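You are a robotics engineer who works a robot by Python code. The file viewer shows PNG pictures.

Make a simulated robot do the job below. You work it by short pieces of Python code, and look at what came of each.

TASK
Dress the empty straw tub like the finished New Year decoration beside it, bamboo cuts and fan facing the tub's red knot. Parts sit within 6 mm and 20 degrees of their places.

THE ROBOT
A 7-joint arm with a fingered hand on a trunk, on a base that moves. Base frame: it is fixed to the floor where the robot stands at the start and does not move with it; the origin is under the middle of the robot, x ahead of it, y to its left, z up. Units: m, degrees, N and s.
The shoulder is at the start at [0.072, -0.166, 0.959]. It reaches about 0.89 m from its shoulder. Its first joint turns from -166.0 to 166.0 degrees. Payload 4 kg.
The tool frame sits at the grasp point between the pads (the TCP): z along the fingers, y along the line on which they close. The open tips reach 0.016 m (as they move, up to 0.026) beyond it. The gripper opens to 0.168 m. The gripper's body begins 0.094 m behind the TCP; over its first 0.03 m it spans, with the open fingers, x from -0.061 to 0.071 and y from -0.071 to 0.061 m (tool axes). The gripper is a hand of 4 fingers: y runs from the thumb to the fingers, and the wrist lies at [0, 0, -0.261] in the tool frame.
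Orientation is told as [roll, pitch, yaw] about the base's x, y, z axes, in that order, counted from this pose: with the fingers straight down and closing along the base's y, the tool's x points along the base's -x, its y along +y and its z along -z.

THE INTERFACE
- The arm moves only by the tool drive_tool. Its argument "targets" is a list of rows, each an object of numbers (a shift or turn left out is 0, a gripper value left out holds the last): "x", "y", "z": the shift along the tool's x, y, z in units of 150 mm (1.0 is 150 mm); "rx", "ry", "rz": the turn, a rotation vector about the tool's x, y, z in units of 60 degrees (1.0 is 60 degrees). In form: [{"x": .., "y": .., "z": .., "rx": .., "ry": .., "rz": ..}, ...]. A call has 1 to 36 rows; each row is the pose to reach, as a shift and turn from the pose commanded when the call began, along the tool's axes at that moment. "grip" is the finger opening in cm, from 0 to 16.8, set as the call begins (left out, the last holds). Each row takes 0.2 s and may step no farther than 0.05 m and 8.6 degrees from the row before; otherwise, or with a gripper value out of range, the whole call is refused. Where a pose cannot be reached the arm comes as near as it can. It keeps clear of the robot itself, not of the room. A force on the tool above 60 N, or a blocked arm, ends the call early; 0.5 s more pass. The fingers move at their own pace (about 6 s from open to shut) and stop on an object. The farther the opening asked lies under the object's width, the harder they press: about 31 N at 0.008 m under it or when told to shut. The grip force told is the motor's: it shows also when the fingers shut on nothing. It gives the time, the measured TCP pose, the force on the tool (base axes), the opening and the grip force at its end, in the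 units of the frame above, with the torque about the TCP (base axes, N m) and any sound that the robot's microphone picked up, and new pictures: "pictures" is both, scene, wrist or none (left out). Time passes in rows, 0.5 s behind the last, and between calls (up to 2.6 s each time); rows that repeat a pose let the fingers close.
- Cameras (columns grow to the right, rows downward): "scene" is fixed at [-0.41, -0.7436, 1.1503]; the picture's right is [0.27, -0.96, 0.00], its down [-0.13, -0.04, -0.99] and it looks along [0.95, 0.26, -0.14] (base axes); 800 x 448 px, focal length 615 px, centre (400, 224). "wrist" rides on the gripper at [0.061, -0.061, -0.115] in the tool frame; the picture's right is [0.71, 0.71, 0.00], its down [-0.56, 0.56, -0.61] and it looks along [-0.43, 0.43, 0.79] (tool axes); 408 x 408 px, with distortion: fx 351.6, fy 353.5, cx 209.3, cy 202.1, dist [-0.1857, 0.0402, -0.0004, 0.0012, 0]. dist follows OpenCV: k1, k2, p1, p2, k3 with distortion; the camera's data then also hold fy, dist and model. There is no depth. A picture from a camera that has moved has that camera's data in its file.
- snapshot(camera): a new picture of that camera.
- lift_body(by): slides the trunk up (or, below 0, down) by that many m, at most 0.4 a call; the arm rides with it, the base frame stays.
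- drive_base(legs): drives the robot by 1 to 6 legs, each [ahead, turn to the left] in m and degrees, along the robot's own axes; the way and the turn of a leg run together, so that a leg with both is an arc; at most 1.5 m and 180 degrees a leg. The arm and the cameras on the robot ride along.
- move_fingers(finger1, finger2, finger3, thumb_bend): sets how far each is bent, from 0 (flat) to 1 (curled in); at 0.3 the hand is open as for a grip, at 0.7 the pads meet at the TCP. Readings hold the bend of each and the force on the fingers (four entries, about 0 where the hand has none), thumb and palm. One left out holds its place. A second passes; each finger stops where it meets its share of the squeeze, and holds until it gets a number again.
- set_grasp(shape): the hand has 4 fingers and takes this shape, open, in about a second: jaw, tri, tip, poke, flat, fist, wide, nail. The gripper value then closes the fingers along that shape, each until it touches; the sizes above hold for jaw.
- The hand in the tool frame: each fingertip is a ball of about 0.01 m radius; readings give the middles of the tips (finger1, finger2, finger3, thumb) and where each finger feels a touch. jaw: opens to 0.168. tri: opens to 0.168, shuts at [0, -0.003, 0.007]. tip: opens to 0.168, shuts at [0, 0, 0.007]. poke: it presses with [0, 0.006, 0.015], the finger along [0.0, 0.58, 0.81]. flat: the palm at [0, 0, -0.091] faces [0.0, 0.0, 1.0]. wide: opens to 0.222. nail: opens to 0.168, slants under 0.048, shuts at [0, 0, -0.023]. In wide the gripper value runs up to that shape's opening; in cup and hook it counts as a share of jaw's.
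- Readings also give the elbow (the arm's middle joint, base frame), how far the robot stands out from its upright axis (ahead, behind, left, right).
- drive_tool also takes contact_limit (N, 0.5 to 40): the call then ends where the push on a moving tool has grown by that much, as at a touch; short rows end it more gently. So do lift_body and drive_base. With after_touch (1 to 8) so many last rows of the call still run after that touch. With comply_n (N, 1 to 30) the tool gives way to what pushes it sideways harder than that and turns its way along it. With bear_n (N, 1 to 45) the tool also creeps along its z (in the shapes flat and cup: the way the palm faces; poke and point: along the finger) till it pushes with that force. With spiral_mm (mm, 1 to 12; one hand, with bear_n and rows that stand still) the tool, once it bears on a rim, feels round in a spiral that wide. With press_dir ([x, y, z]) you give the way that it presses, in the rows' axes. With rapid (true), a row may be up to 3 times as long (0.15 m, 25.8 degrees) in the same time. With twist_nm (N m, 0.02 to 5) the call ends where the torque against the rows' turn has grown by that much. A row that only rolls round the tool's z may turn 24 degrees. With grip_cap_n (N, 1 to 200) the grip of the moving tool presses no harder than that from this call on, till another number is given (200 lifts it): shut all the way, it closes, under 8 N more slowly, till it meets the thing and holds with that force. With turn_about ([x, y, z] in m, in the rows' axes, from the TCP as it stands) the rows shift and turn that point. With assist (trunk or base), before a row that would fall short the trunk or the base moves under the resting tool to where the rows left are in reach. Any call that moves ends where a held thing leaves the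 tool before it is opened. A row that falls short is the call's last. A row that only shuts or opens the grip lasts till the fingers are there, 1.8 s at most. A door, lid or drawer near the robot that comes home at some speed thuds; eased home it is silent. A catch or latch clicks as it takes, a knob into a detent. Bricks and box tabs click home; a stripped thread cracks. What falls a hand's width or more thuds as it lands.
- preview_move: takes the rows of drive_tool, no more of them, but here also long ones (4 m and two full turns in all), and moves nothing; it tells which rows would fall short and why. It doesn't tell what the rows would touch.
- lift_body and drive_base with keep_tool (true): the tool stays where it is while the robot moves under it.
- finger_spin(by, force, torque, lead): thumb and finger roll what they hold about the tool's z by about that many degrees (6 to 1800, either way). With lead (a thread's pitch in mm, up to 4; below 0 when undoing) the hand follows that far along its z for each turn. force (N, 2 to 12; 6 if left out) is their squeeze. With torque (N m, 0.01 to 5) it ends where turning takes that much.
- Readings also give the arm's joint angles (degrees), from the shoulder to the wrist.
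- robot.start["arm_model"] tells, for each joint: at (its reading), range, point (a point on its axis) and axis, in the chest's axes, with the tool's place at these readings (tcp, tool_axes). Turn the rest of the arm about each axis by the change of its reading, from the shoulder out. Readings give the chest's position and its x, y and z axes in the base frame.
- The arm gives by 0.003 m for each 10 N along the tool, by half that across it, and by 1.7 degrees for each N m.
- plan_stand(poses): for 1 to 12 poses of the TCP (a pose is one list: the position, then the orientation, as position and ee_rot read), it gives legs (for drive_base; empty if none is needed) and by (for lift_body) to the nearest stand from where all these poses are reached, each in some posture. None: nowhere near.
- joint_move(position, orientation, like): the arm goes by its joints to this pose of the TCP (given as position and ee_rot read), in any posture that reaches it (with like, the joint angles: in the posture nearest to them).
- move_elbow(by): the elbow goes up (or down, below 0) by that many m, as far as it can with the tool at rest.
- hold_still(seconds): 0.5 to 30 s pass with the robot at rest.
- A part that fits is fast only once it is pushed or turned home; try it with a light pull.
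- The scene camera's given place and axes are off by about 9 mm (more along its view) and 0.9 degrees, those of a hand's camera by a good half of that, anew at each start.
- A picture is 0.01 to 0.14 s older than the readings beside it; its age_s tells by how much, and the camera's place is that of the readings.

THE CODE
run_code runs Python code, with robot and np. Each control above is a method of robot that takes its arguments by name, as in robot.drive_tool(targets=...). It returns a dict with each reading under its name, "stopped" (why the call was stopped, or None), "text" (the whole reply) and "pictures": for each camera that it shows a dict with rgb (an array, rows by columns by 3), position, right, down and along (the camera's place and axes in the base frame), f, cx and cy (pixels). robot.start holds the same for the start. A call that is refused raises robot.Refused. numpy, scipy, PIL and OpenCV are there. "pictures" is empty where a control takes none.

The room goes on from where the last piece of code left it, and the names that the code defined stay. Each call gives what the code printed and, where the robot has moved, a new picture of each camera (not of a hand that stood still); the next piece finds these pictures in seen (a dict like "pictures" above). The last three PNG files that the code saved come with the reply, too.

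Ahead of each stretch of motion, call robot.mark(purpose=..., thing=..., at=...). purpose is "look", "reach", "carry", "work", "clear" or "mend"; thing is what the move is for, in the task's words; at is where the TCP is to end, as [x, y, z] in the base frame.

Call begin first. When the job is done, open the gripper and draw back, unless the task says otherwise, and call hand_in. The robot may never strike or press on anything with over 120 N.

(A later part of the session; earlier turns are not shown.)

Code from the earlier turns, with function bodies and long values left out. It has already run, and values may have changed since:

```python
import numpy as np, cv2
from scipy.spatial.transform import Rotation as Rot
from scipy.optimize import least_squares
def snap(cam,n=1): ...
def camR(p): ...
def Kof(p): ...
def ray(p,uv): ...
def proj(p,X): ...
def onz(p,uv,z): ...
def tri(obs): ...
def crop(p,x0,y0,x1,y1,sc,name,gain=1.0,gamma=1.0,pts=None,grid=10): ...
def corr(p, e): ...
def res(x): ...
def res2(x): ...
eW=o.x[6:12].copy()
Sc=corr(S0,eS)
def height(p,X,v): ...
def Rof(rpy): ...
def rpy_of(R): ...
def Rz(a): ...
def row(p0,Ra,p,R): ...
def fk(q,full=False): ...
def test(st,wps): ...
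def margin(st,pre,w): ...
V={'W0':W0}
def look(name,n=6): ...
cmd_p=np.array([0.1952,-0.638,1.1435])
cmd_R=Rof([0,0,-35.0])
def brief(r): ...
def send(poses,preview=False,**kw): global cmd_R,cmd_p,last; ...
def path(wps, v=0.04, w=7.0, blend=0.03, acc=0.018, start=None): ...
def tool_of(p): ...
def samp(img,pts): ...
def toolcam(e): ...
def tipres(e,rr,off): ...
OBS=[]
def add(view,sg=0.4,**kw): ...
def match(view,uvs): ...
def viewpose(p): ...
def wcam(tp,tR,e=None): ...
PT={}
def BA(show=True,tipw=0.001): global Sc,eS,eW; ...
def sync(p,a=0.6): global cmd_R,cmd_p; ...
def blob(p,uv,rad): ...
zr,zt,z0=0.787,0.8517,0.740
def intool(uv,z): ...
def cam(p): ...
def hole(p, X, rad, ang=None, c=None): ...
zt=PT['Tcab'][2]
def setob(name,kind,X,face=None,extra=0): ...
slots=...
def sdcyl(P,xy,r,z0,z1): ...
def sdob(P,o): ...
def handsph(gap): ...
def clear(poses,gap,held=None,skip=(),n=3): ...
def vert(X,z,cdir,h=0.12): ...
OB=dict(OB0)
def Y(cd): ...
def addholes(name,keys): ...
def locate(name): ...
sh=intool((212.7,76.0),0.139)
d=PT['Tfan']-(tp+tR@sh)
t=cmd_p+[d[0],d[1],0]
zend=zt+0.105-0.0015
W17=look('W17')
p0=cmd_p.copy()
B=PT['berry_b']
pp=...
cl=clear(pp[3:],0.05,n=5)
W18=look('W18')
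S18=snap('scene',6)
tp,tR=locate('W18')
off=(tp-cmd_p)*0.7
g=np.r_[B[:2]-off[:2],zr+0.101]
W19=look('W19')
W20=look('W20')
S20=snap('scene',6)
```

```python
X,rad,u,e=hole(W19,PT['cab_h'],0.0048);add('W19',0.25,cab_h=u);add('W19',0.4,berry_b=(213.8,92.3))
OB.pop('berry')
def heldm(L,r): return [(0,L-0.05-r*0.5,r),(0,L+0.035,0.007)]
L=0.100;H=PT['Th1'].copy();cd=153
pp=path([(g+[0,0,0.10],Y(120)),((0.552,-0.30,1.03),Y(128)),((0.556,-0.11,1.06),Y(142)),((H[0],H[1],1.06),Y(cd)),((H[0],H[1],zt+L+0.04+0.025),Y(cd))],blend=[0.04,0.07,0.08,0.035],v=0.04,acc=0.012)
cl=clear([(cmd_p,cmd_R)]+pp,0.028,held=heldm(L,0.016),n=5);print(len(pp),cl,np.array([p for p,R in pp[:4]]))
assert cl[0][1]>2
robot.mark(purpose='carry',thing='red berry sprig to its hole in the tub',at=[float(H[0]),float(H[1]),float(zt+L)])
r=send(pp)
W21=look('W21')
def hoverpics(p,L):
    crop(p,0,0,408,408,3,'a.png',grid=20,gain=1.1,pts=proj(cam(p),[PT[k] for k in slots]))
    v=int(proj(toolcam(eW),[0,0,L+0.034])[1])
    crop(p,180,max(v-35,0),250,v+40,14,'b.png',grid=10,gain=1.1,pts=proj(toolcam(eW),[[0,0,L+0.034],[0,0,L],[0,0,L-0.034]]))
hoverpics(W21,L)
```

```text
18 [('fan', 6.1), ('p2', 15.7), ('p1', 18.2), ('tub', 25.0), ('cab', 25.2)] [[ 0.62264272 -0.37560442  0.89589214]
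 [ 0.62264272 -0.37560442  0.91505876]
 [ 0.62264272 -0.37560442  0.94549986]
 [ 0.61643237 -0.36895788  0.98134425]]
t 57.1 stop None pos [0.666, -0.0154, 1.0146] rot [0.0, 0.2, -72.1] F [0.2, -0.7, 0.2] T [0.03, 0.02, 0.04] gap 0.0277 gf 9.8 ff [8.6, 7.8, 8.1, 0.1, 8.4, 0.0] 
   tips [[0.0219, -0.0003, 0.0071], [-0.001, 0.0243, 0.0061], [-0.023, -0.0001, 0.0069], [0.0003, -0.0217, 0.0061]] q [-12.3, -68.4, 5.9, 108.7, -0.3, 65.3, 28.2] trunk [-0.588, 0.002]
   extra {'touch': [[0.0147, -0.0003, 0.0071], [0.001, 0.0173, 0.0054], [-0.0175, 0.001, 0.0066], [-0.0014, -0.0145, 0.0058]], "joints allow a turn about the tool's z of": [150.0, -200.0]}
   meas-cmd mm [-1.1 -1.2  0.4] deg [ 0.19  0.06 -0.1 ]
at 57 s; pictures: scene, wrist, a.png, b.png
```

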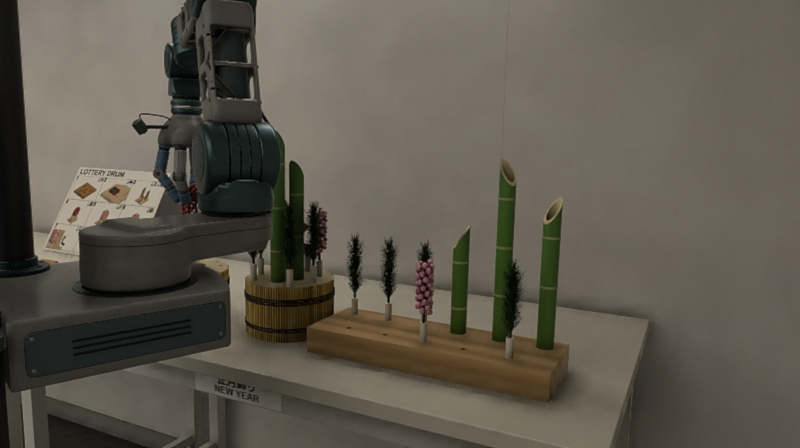

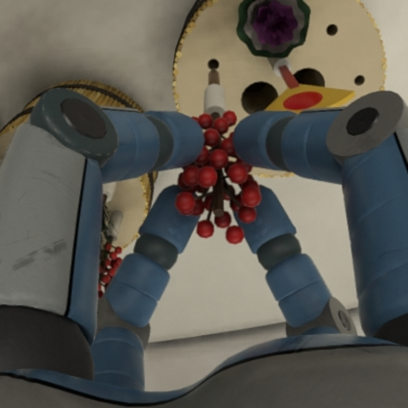

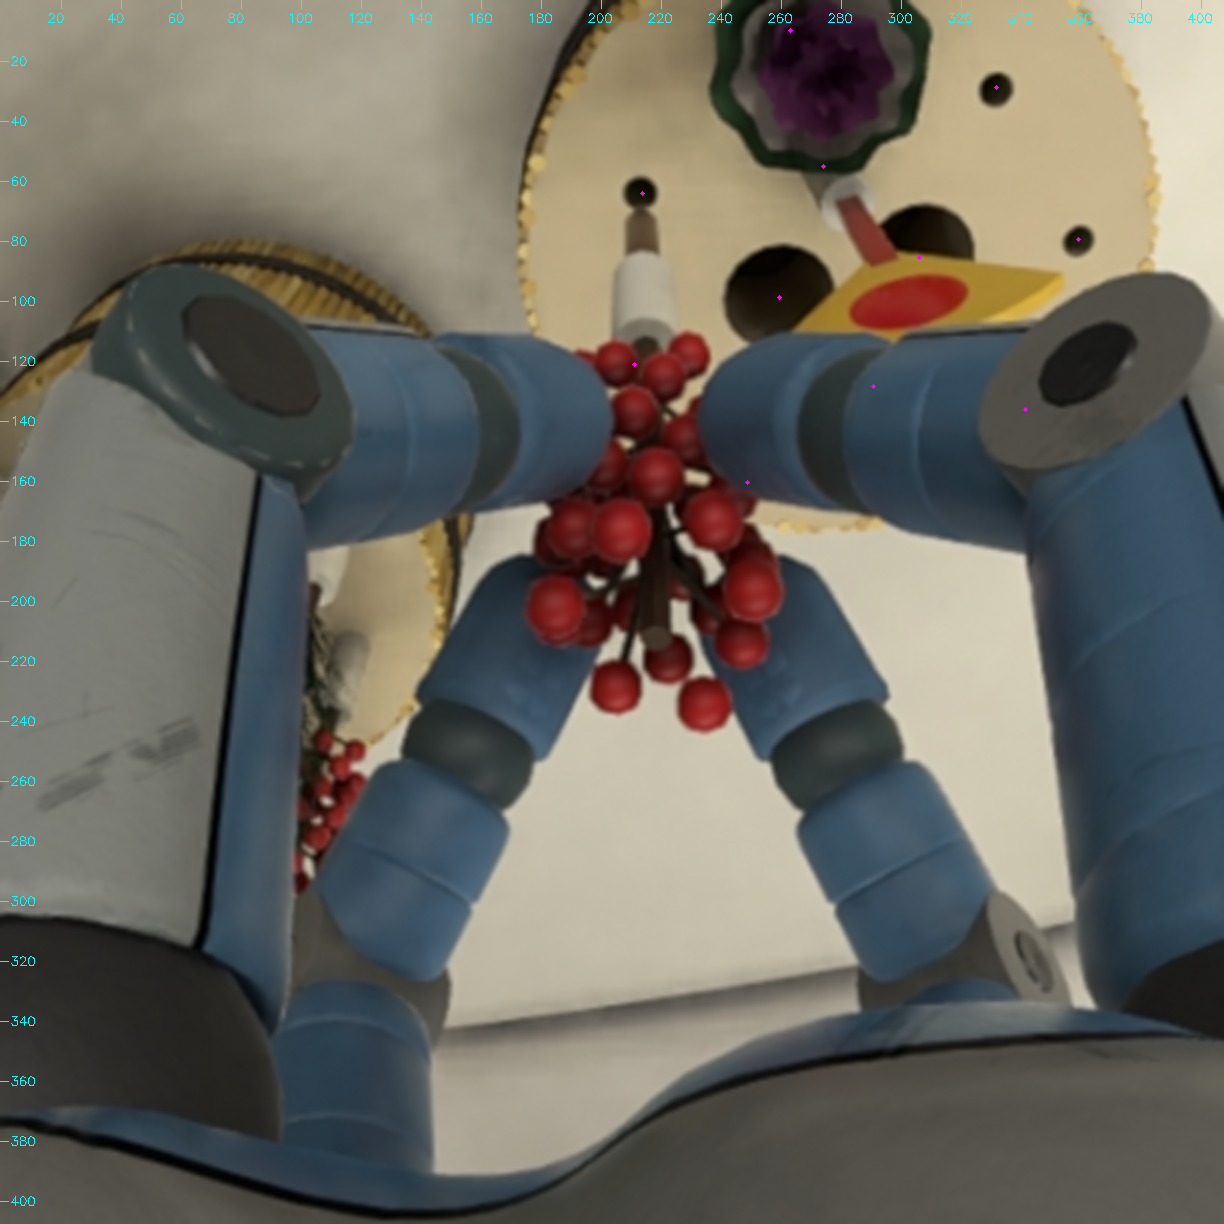

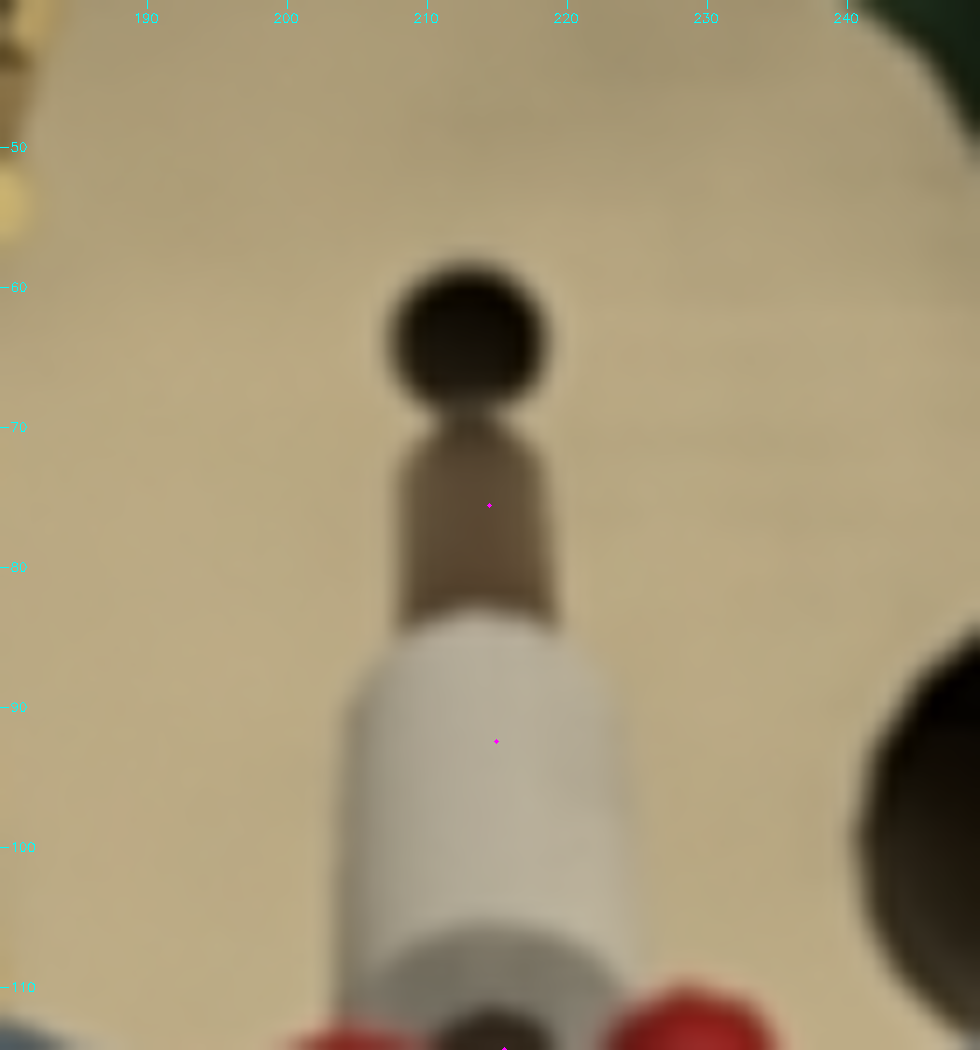

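```python
def insert(name,slot,uv,L,R,lim=5):
    global cmd_p
    tp,tR=locate(name);sh=intool(uv,L+0.034)
    d=PT[slot]-(tp+tR@sh);print('tp-cmd',((tp-cmd_p)*1e3).round(1),'sh',(sh*1e3).round(1),'d',(d*1e3).round(1))
    assert np.linalg.norm(d[:2])<0.006
    t=cmd_p+[d[0],d[1],0];zend=zt+L-0.0015
    n=int(np.ceil((t[2]-zend)/0.005))
    r=send([(np.r_[t[:2],z],R) for z in np.linspace(t[2],zend,n+1)[1:]],contact_limit=lim)
    if r['stopped']: cmd_p[2]=r['position'][2]-0.0005
    print('seat z expected',zt+L)
addholes('W21',['Th1','Tg1','Tg2'])
insert('W21','Th1',(213.2,74.0),L,Y(cd))
W22=look('W22')
crop(W22,100,0,400,260,4,'a.png',grid=20,gain=1.1)
```

```text
Th1 [-0.2 -0.5  0. ] 4.25 0.03
Tg1 [ 0.5 -0.1  0. ] 4.28 0.03
Tg2 [ 0.6 -0.1  0. ] 4.28 0.03
tp-cmd [0.2 0.6 0.1] sh [  0.2  -1.5 134. ] d [  1.7  -0.7 -31.3]
t 60.7 stop stopped in row 14: the force on the tool changed by as much as was asked; the commanded pose now lies on the row's line, as far along as the tool got pos [0.6688, -0.016, 0.9485] rot [-0.1, 0.2, -72.1] F [-1.7, 0.6, 2.3] T [0.01, 0.08, -0.02] gap 0.0278 gf 10.5 ff [8.8, 8.6, 8.8, 0.0, 9.2, 0.0] 
   tips [[0.0219, -0.0003, 0.0071], [-0.0001, 0.0232, 0.0052], [-0.023, -0.0001, 0.0069], [0.0003, -0.0217, 0.0061]] q [-11.5, -69.1, 12.3, 114.6, -0.3, 53.0, 28.0] trunk [-0.589, 0.001]
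   extra {'touch': [[0.015, -0.0009, 0.0069], [0.0018, 0.017, 0.0064], [-0.0158, 0.0013, 0.0063], [-0.0013, -0.0148, 0.0061]], "joints allow a turn about the tool's z of": [150.0, -200.0], 'stopped in row 14': "the force on the tool changed by as much as was asked; the commanded pose now lies on the row's line, as far along as the tool got"}
   meas-cmd mm [ 0.  -1.2  0.8] deg [ 0.16  0.16 -0.1 ]
seat z expected 0.9492113147092334
at 61 s; pictures: scene, wrist, a.png
```

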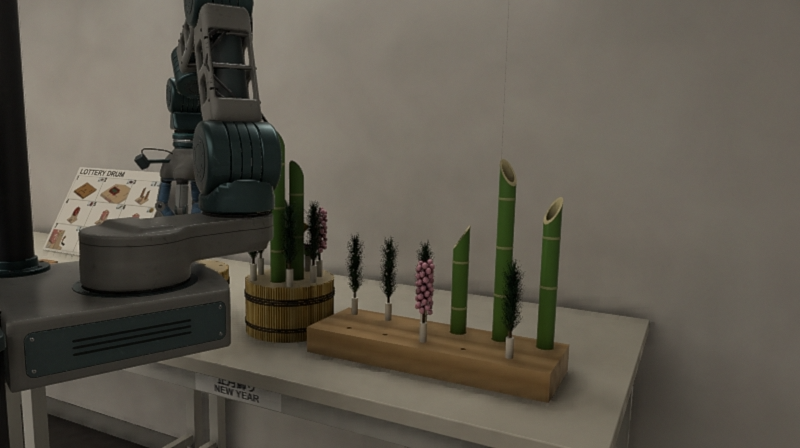

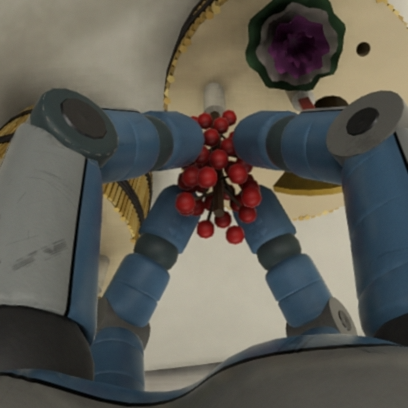

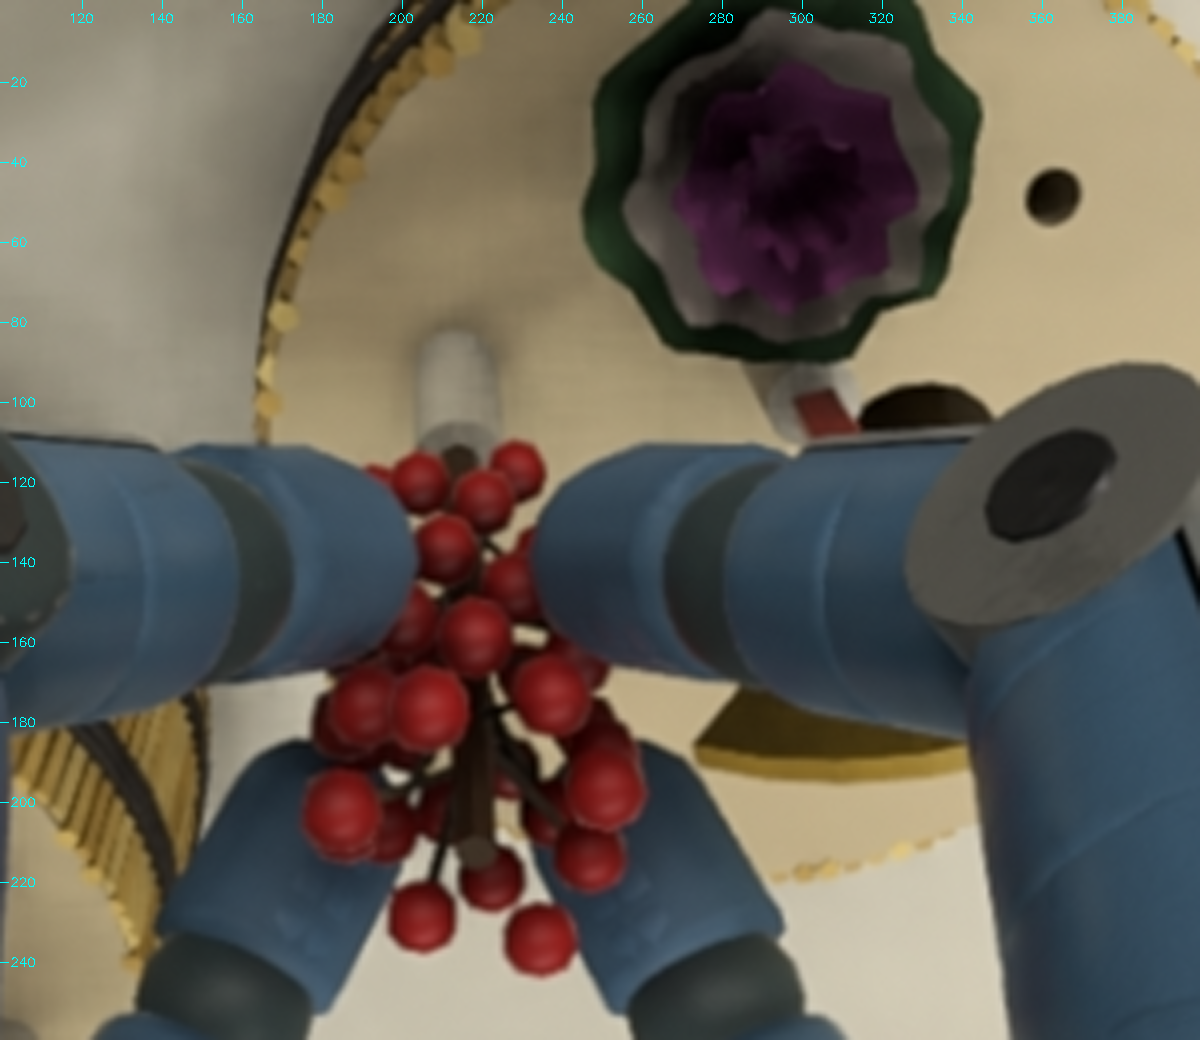

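```python
setob('berry','berry',PT['Th1'])
p0=cmd_p.copy();B=PT['plum_b'].copy()
pp=path([(p0+[0,0,0.09],Y(cd)),((0.555,-0.11,1.04),Y(145)),((0.552,-0.33,1.03),Y(132)),((B[0],B[1],0.985),Y(122))],blend=[0.04,0.08,0.09],v=0.045,acc=0.014)
cl=clear([(cmd_p,cmd_R)]+pp,0.046,n=5);print(len(pp),cl)
assert cl[0][1]>2
robot.mark(purpose='clear',thing='red berry sprig',at=[float(v) for v in p0+[0,0,0.08]])
r=send([(p0,Y(cd))],grip=4.6)
robot.mark(purpose='reach',thing='pink plum sprig',at=[float(B[0]),float(B[1]),zr+0.123])
r=send(pp)
W23=look('W23');S23=snap('scene',6)
def rackpics(p,S,B,top):
    ax=[B+[0,0,z] for z in(0,0.034,top)]
    crop(p,60,0,380,260,4,'a.png',grid=20,gain=1.2,pts=proj(cam(p),ax+[PT[k] for k in PT if k.endswith('_b')]))
    u=int(proj(Sc,B)[0]);crop(S,u-50,170,u+50,370,6,'b.png',gain=1.6,gamma=0.8,pts=proj(Sc,ax))
rackpics(W23,S23,B,0.14)
```

```text
18 [('berry', 3.8), ('fan', 6.3), ('cab', 20.0), ('MTB2', 29.9), ('short', 37.1)]
t 61.8 stop None pos [0.6691, -0.0161, 0.9481] rot [0.0, 0.2, -72.1] F [0.0, 0.0, 0.2] T [0.05, 0.02, 0.0] gap 0.0471 gf 0.0 ff [0.0, 0.0, 0.0, 0.1, 0.1, 0.1] 
   tips [[0.0329, -0.0004, 0.0064], [0.0004, 0.0317, 0.0055], [-0.0323, 0.0005, 0.0064], [0.0, -0.0317, 0.0069]] q [-11.5, -69.2, 12.3, 114.7, -0.2, 52.9, 28.0] trunk [-0.589, 0.001]
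   extra {'mean force': [-0.45, 0.11, 0.65], "joints allow a turn about the tool's z of": [150.0, -200.0]}
   meas-cmd mm [ 0.3 -1.3  0.1] deg [ 0.19  0.06 -0.1 ]
t 65.8 stop None pos [0.5937, -0.5249, 0.9855] rot [-0.2, -0.1, -103.0] F [0.2, 0.4, 0.3] T [0.03, -0.01, -0.03] gap 0.0467 gf 0.0 ff [0.0, 0.0, 0.0, 0.0, 0.0, 0.0] 
   tips [[0.0329, -0.0004, 0.0064], [0.0004, 0.0317, 0.0055], [-0.0323, 0.0005, 0.0064], [0.0, -0.0317, 0.0069]] q [39.5, -42.4, 4.5, 116.5, 0.2, 59.0, -19.0] trunk [-0.589, 0.001]
   extra {"joints allow a turn about the tool's z of": [210.0, -160.0]}
   meas-cmd mm [-0.8 -1.3  0.5] deg [-0.05  0.22 -0.  ]
at 66 s; pictures: scene, wrist, a.png, b.png
```

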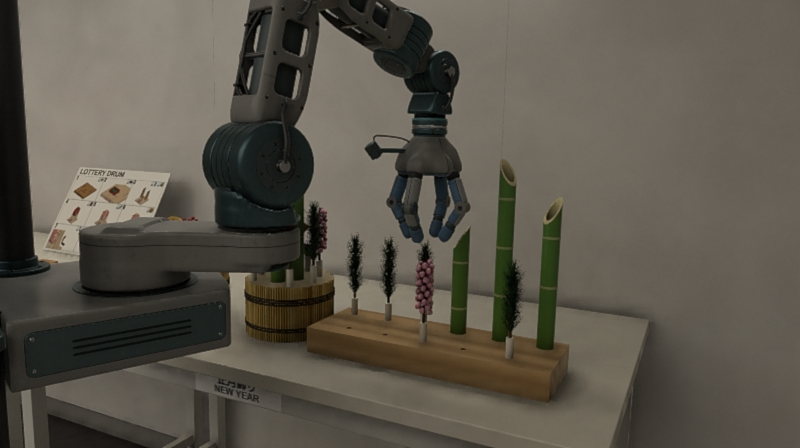

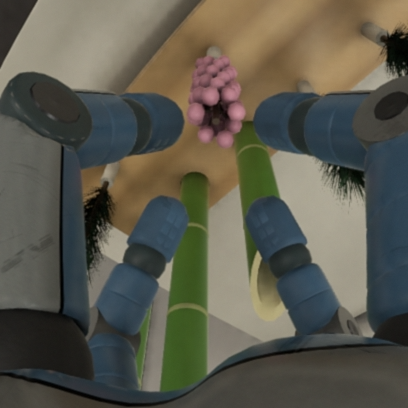

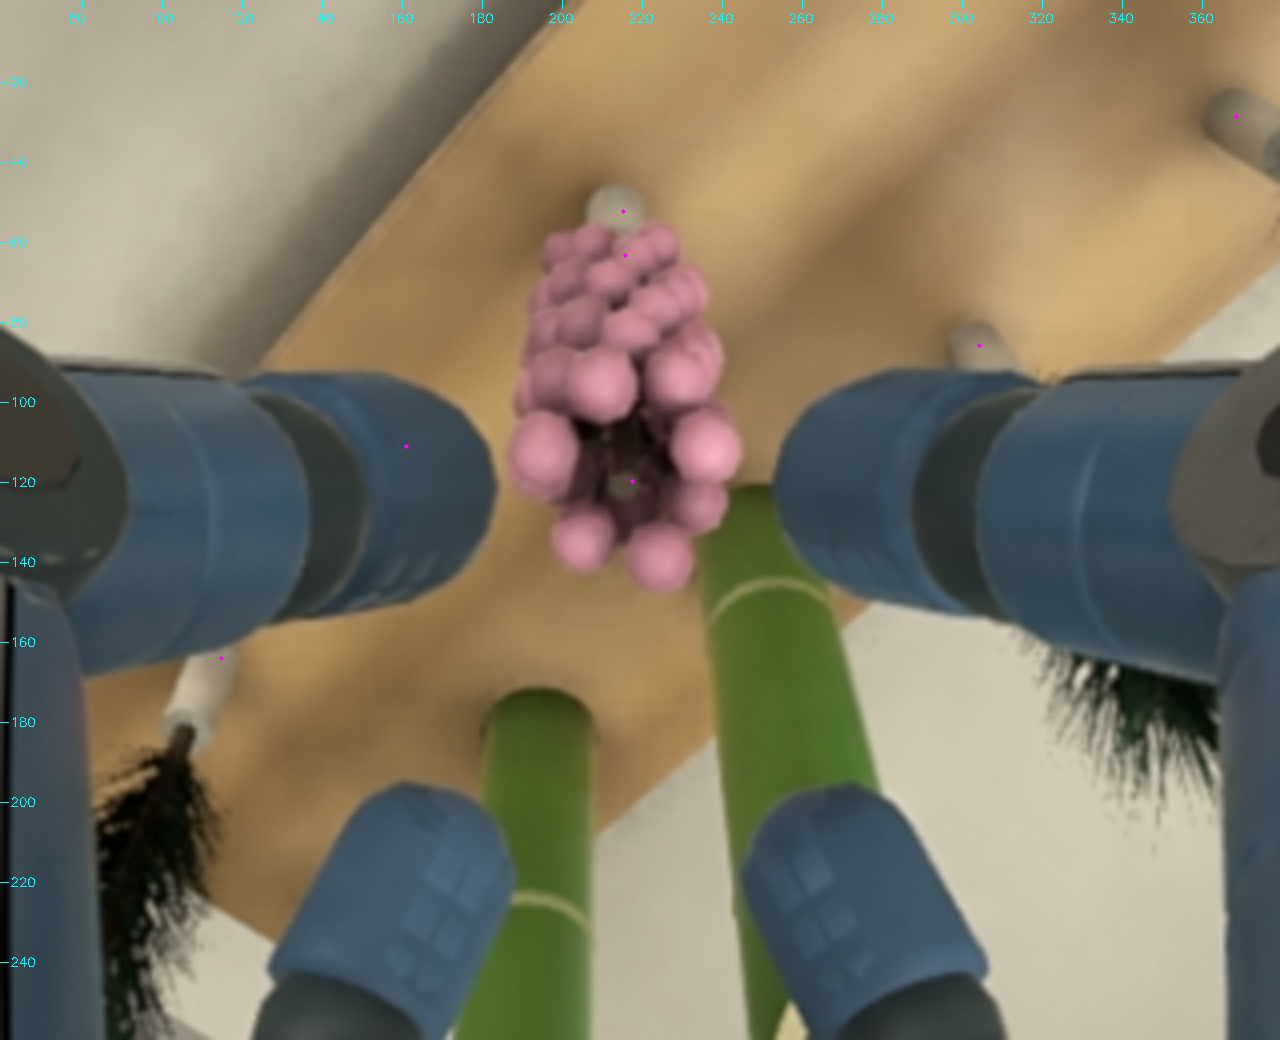

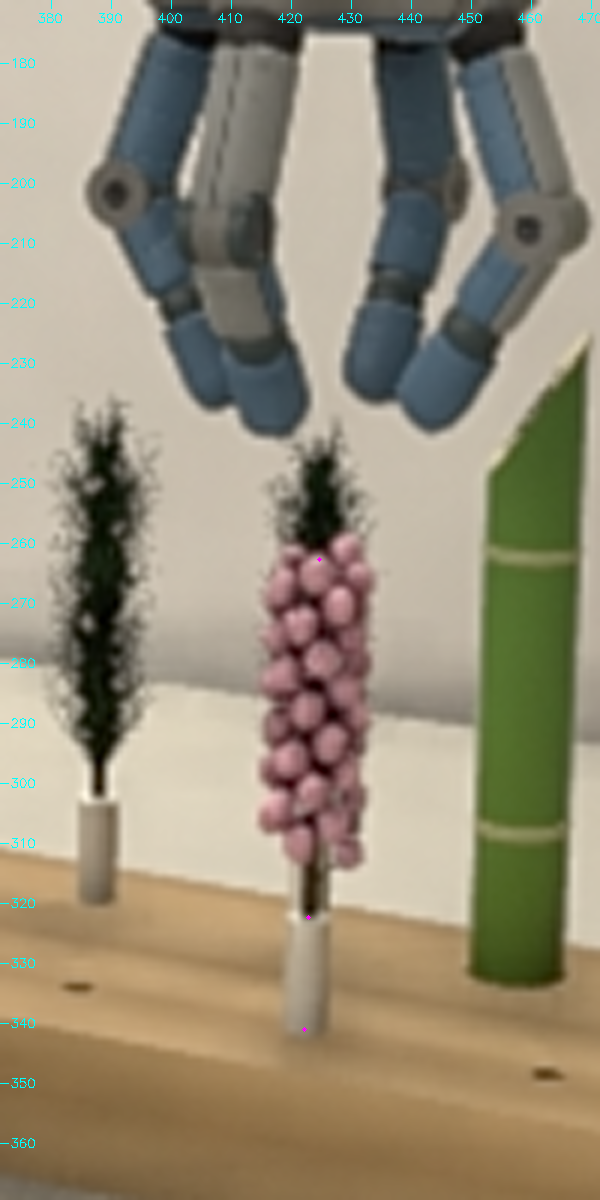

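```python
add('W23',0.4,plum_b=(213.7,52),p2_b=(367.6,28.8),p3_b=(303.2,85.7),p4_t=(106.2,182.3))
X,rad,u,e=hole(W23,PT['tallB'],0.016,np.arange(30,200,7));print(X,e);add('W23',0.4,tallB=u)
def grasp(name,B,L,R,cap=10,to=1.4,tag=None):
    tp,tR=locate(name);print('tp-cmd',((tp-cmd_p)*1e3).round(1))
    off=(tp-cmd_p)*0.8
    g=np.r_[B[:2]-off[:2],zr+L]
    send(path([(g,R)],v=0.024,acc=0.01))
    look(name+'a')
    r=send([(g,R)]*2,grip=to,grip_cap_n=cap)
    p=look(name+'b');S=snap('scene',6)
    crop(p,130,30,300,280,5,'a.png',grid=20,gain=1.3,pts=proj(toolcam(eW),[[0,0,0],[0,0,L-0.034],[0,0,L]]))
    u=int(proj(Sc,B)[0]);crop(S,u-50,150,u+50,370,6,'b.png',gain=1.6,gamma=0.8,pts=proj(Sc,[B,B+[0,0,0.034]]))
    return g
g=grasp('W23',B,0.123,Y(122))
```

```text
[ 0.65019704 -0.65364758  0.78705776] 0.00010596551476951127
tp-cmd [ 0.1 -0.1  1. ]
t 67.2 stop None pos [0.5945, -0.5243, 0.9116] rot [-0.2, -0.2, -103.0] F [-0.7, 0.9, 0.2] T [0.02, -0.02, -0.01] gap 0.0467 gf 0.1 ff [0.0, 0.1, 0.0, 0.0, 0.0, 0.1] 
   tips [[0.0329, -0.0004, 0.0064], [0.0004, 0.0317, 0.0055], [-0.0323, 0.0005, 0.0064], [0.0, -0.0317, 0.0069]] q [39.4, -42.3, 13.1, 122.5, 0.2, 44.5, -19.1] trunk [-0.589, 0.001]
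   extra {"joints allow a turn about the tool's z of": [210.0, -160.0]}
   meas-cmd mm [ 0.1 -0.7  1.6] deg [-0.15  0.24 -0.  ]
t 68.4 stop None pos [0.5941, -0.5242, 0.9118] rot [-0.2, -0.2, -103.0] F [0.0, -1.1, 0.7] T [-0.02, 0.03, -0.02] gap 0.0311 gf 9.7 ff [7.9, 8.4, 7.6, 0.1, 7.5, 0.0] 
   tips [[0.0233, 0.0, 0.0062], [-0.0001, 0.0231, 0.0057], [-0.0228, -0.0004, 0.0059], [-0.0009, -0.022, 0.0054]] q [39.4, -42.3, 13.0, 122.5, 0.2, 44.4, -19.1] trunk [-0.589, 0.001]
   extra {'mean force': [-0.09, 0.13, 0.33], 'touch': [[0.0161, -0.0013, 0.0052], [0.0012, 0.0159, 0.0062], [-0.0157, 0.0012, 0.0056], [-0.0003, -0.0152, 0.0065]], "joints allow a turn about the tool's z of": [210.0, -160.0]}
   meas-cmd mm [-0.3 -0.6  1.8] deg [-0.15  0.24 -0.  ]
at 68 s; pictures: scene, wrist, a.png, b.png
```

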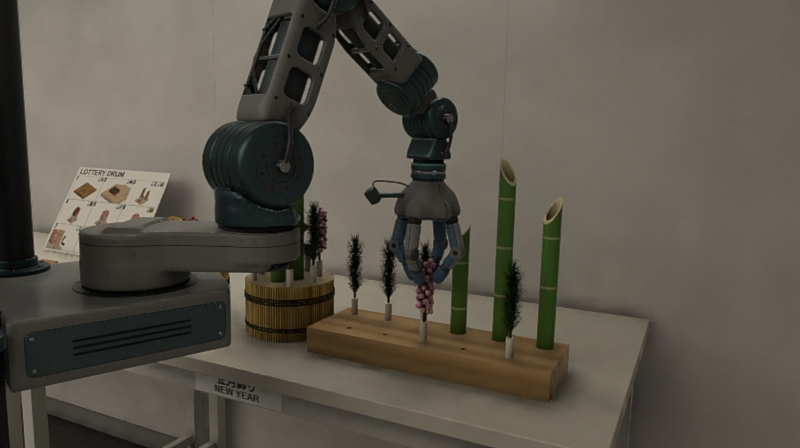

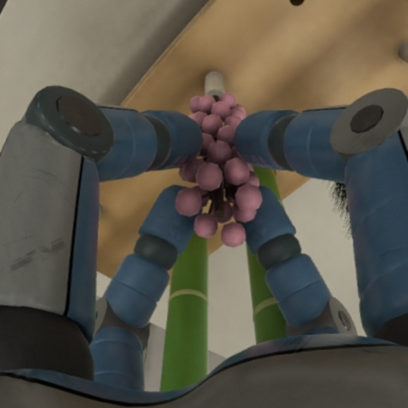

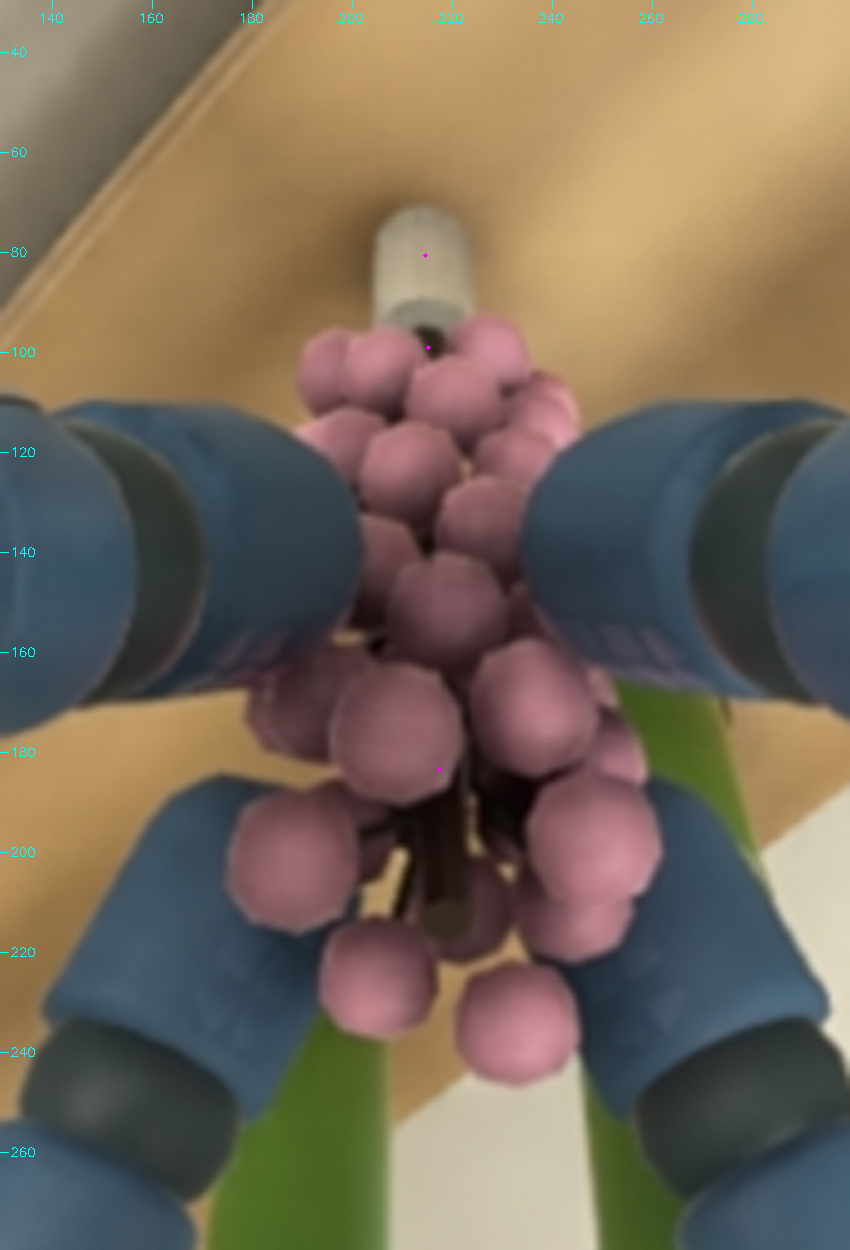

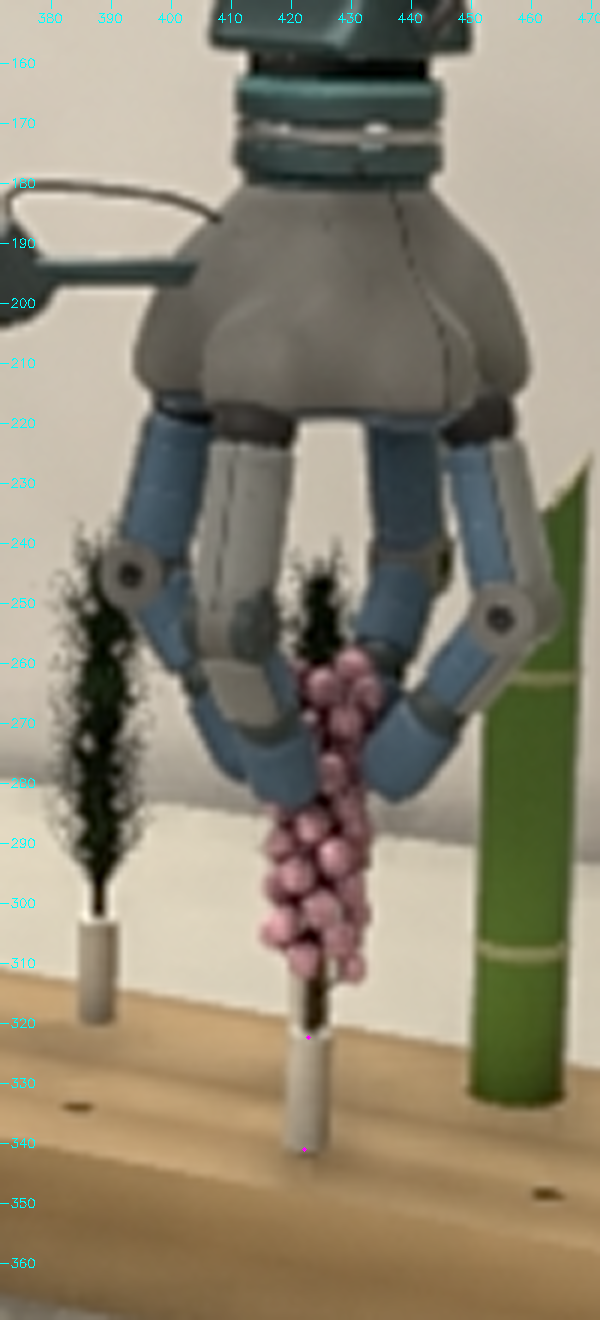

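```python
OB.pop('plum')
L=0.123;H=PT['Tg1'].copy();cd=98
pp=path([(g+[0,0,0.10],Y(122)),((0.552,-0.33,1.06),Y(116)),((0.565,-0.10,1.09),Y(108)),((0.605,0.07,1.095),Y(100)),((H[0],H[1],1.09),Y(cd)),((H[0],H[1],zt+L+0.04+0.03),Y(cd))],blend=[0.04,0.1,0.08,0.04,0.03],v=0.04,acc=0.012)
cl=clear([(cmd_p,cmd_R)]+pp,0.03,held=heldm(L,0.016),n=5);print(len(pp),cl,np.array([p for p,R in pp[:4]]))
assert cl[0][1]>2
robot.mark(purpose='carry',thing='pink plum sprig to its hole in the tub',at=[float(H[0]),float(H[1]),float(zt+L)])
r=send(pp)
W24=look('W24');hoverpics(W24,L)
```

```text
24 [('fan', 10.7), ('short', 11.2), ('p3', 16.7), ('cab', 21.4), ('tub', 28.0)] [[ 0.59438978 -0.52356602  0.91808508]
 [ 0.59438978 -0.52356602  0.93772028]
 [ 0.59438978 -0.52356602  0.9689056 ]
 [ 0.59191315 -0.51225689  1.00468392]]
t 73.7 stop None pos [0.6818, 0.0796, 1.044] rot [-0.1, 0.1, -127.0] F [-0.4, -0.2, 0.5] T [0.0, -0.01, 0.03] gap 0.0311 gf 10.2 ff [7.5, 8.9, 7.5, 0.0, 7.5, 0.0] 
   tips [[0.0233, 0.0, 0.0062], [-0.0001, 0.0231, 0.0057], [-0.0228, -0.0004, 0.0059], [-0.0009, -0.022, 0.0054]] q [-29.8, -55.5, 12.0, 94.9, -0.3, 73.2, 87.7] trunk [-0.589, 0.001]
   extra {'touch': [[0.0156, -0.0011, 0.0061], [0.0004, 0.0161, 0.006], [-0.0162, 0.001, 0.004], [-0.0009, -0.0151, 0.0054]], "joints allow a turn about the tool's z of": [90.0, -260.0]}
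   meas-cmd mm [ 0.3 -0.8  1.8] deg [0.14 0.02 0.  ]
at 74 s; pictures: scene, wrist, a.png, b.png
```

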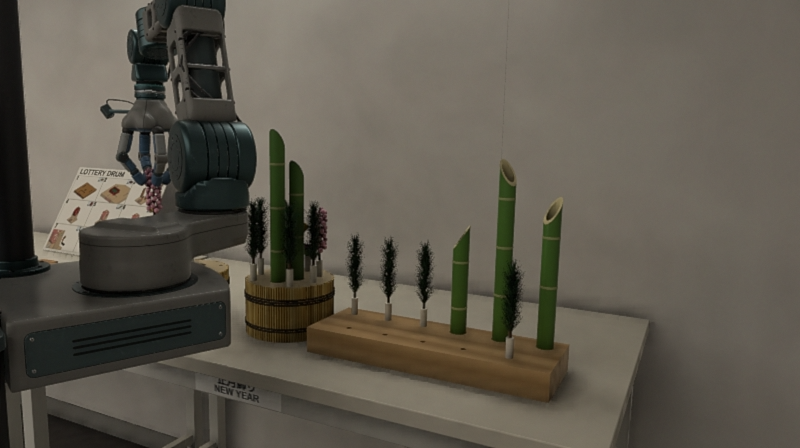

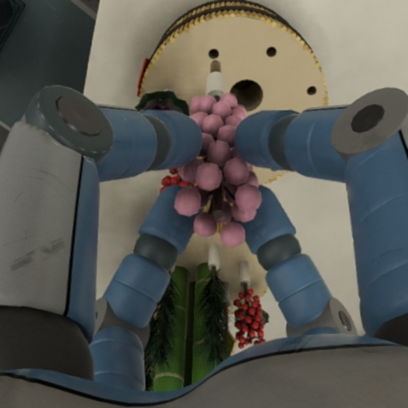

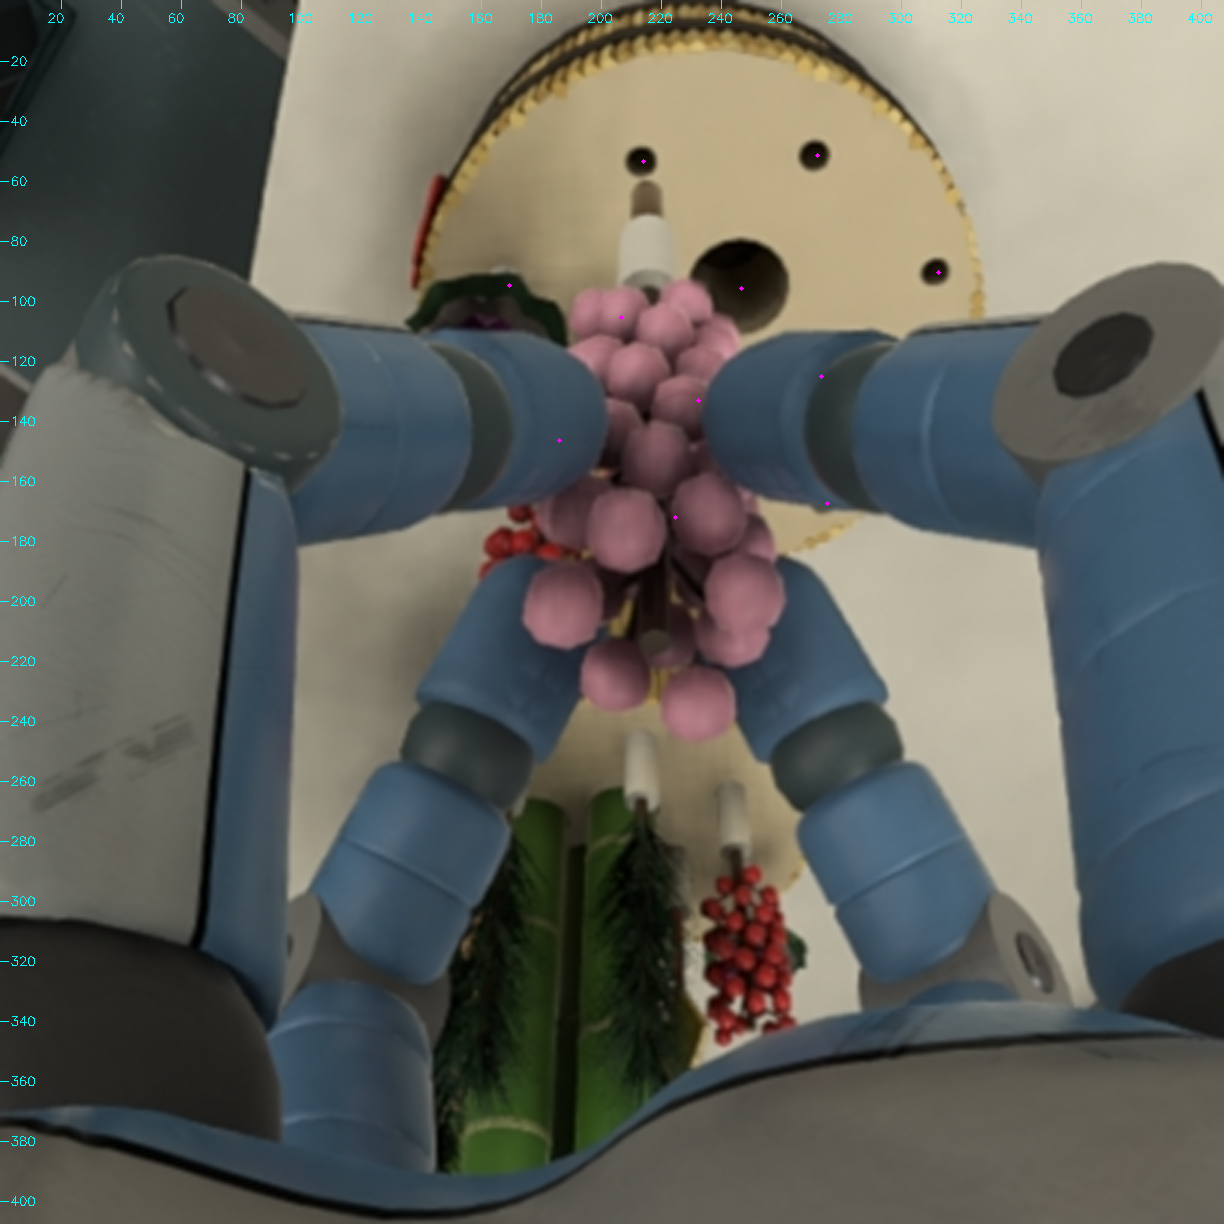

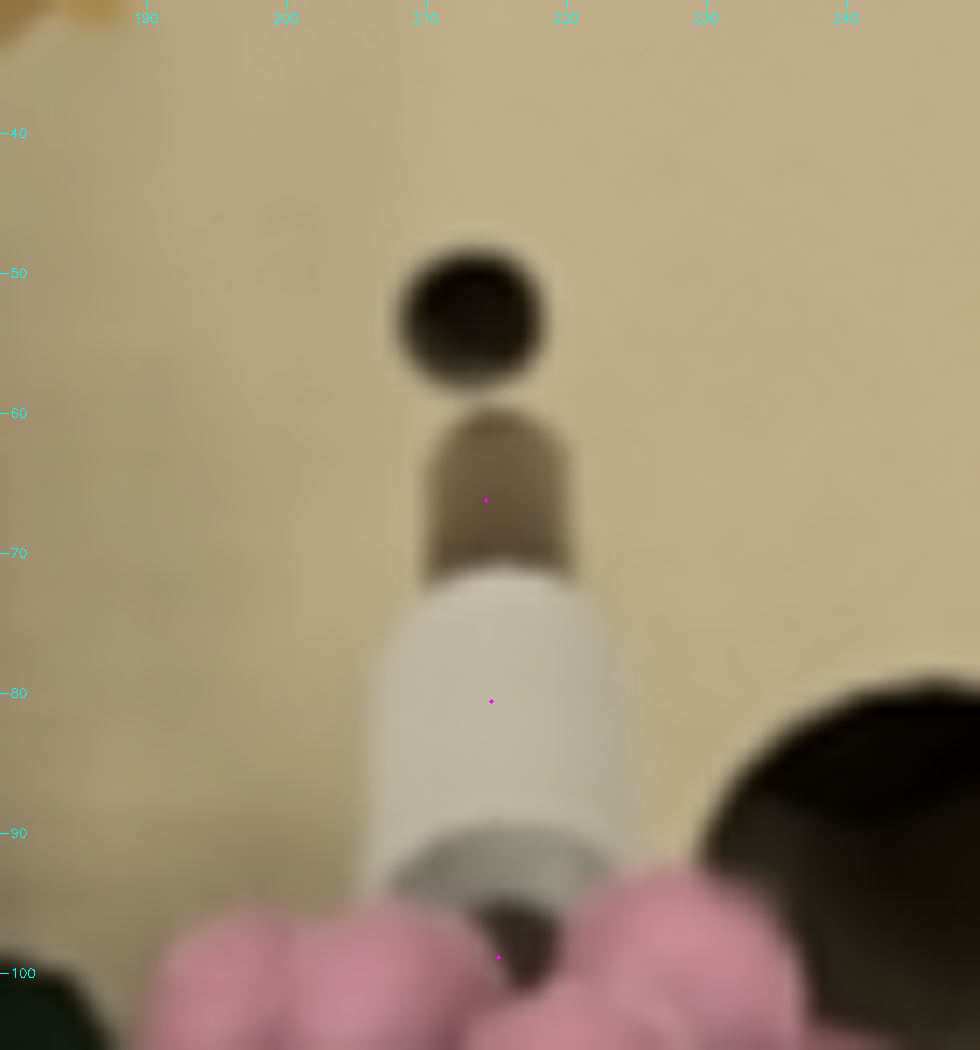

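```python
addholes('W24',['Tg1','Tg2','Tg3'])
cmd_p[2]+=0.001
insert('W24','Tg1',(215.0,64.5),L,Y(cd))
W25=look('W25')
crop(W25,100,0,400,260,4,'a.png',grid=20,gain=1.1)
```

```text
Tg1 [-0.8 -0.3  0. ] 4.21 0.06
Tg2 [-0.8 -0.3  0. ] 4.2 0.02
Tg3 [-1.1 -0.1  0. ] 4.16 0.06
tp-cmd [ 0.8 -0.2  0.6] sh [  1.4  -0.6 157. ] d [ -1.   -1.3 -37.7]
t 77.2 stop None pos [0.6794, 0.079, 0.9718] rot [-0.1, 0.1, -127.0] F [0.7, -0.1, 3.2] T [-0.04, -0.03, 0.0] gap 0.0309 gf 9.9 ff [7.3, 8.4, 8.7, 0.0, 7.5, 0.0] 
   tips [[0.0233, 0.0, 0.0062], [-0.0001, 0.0231, 0.0057], [-0.0228, -0.0004, 0.0059], [-0.0009, -0.022, 0.0054]] q [-28.2, -57.7, 16.9, 103.1, -0.2, 60.0, 88.0] trunk [-0.589, 0.001]
   extra {'touch': [[0.0161, -0.0005, 0.0064], [0.0018, 0.0166, 0.0058], [-0.0159, 0.0008, 0.0061], [-0.0008, -0.0152, 0.0058]], "joints allow a turn about the tool's z of": [90.0, -260.0]}
   meas-cmd mm [-1.1 -0.1  1.1] deg [0.14 0.02 0.  ]
seat z expected 0.9722113147092334
at 77 s; pictures: scene, wrist, a.png
```

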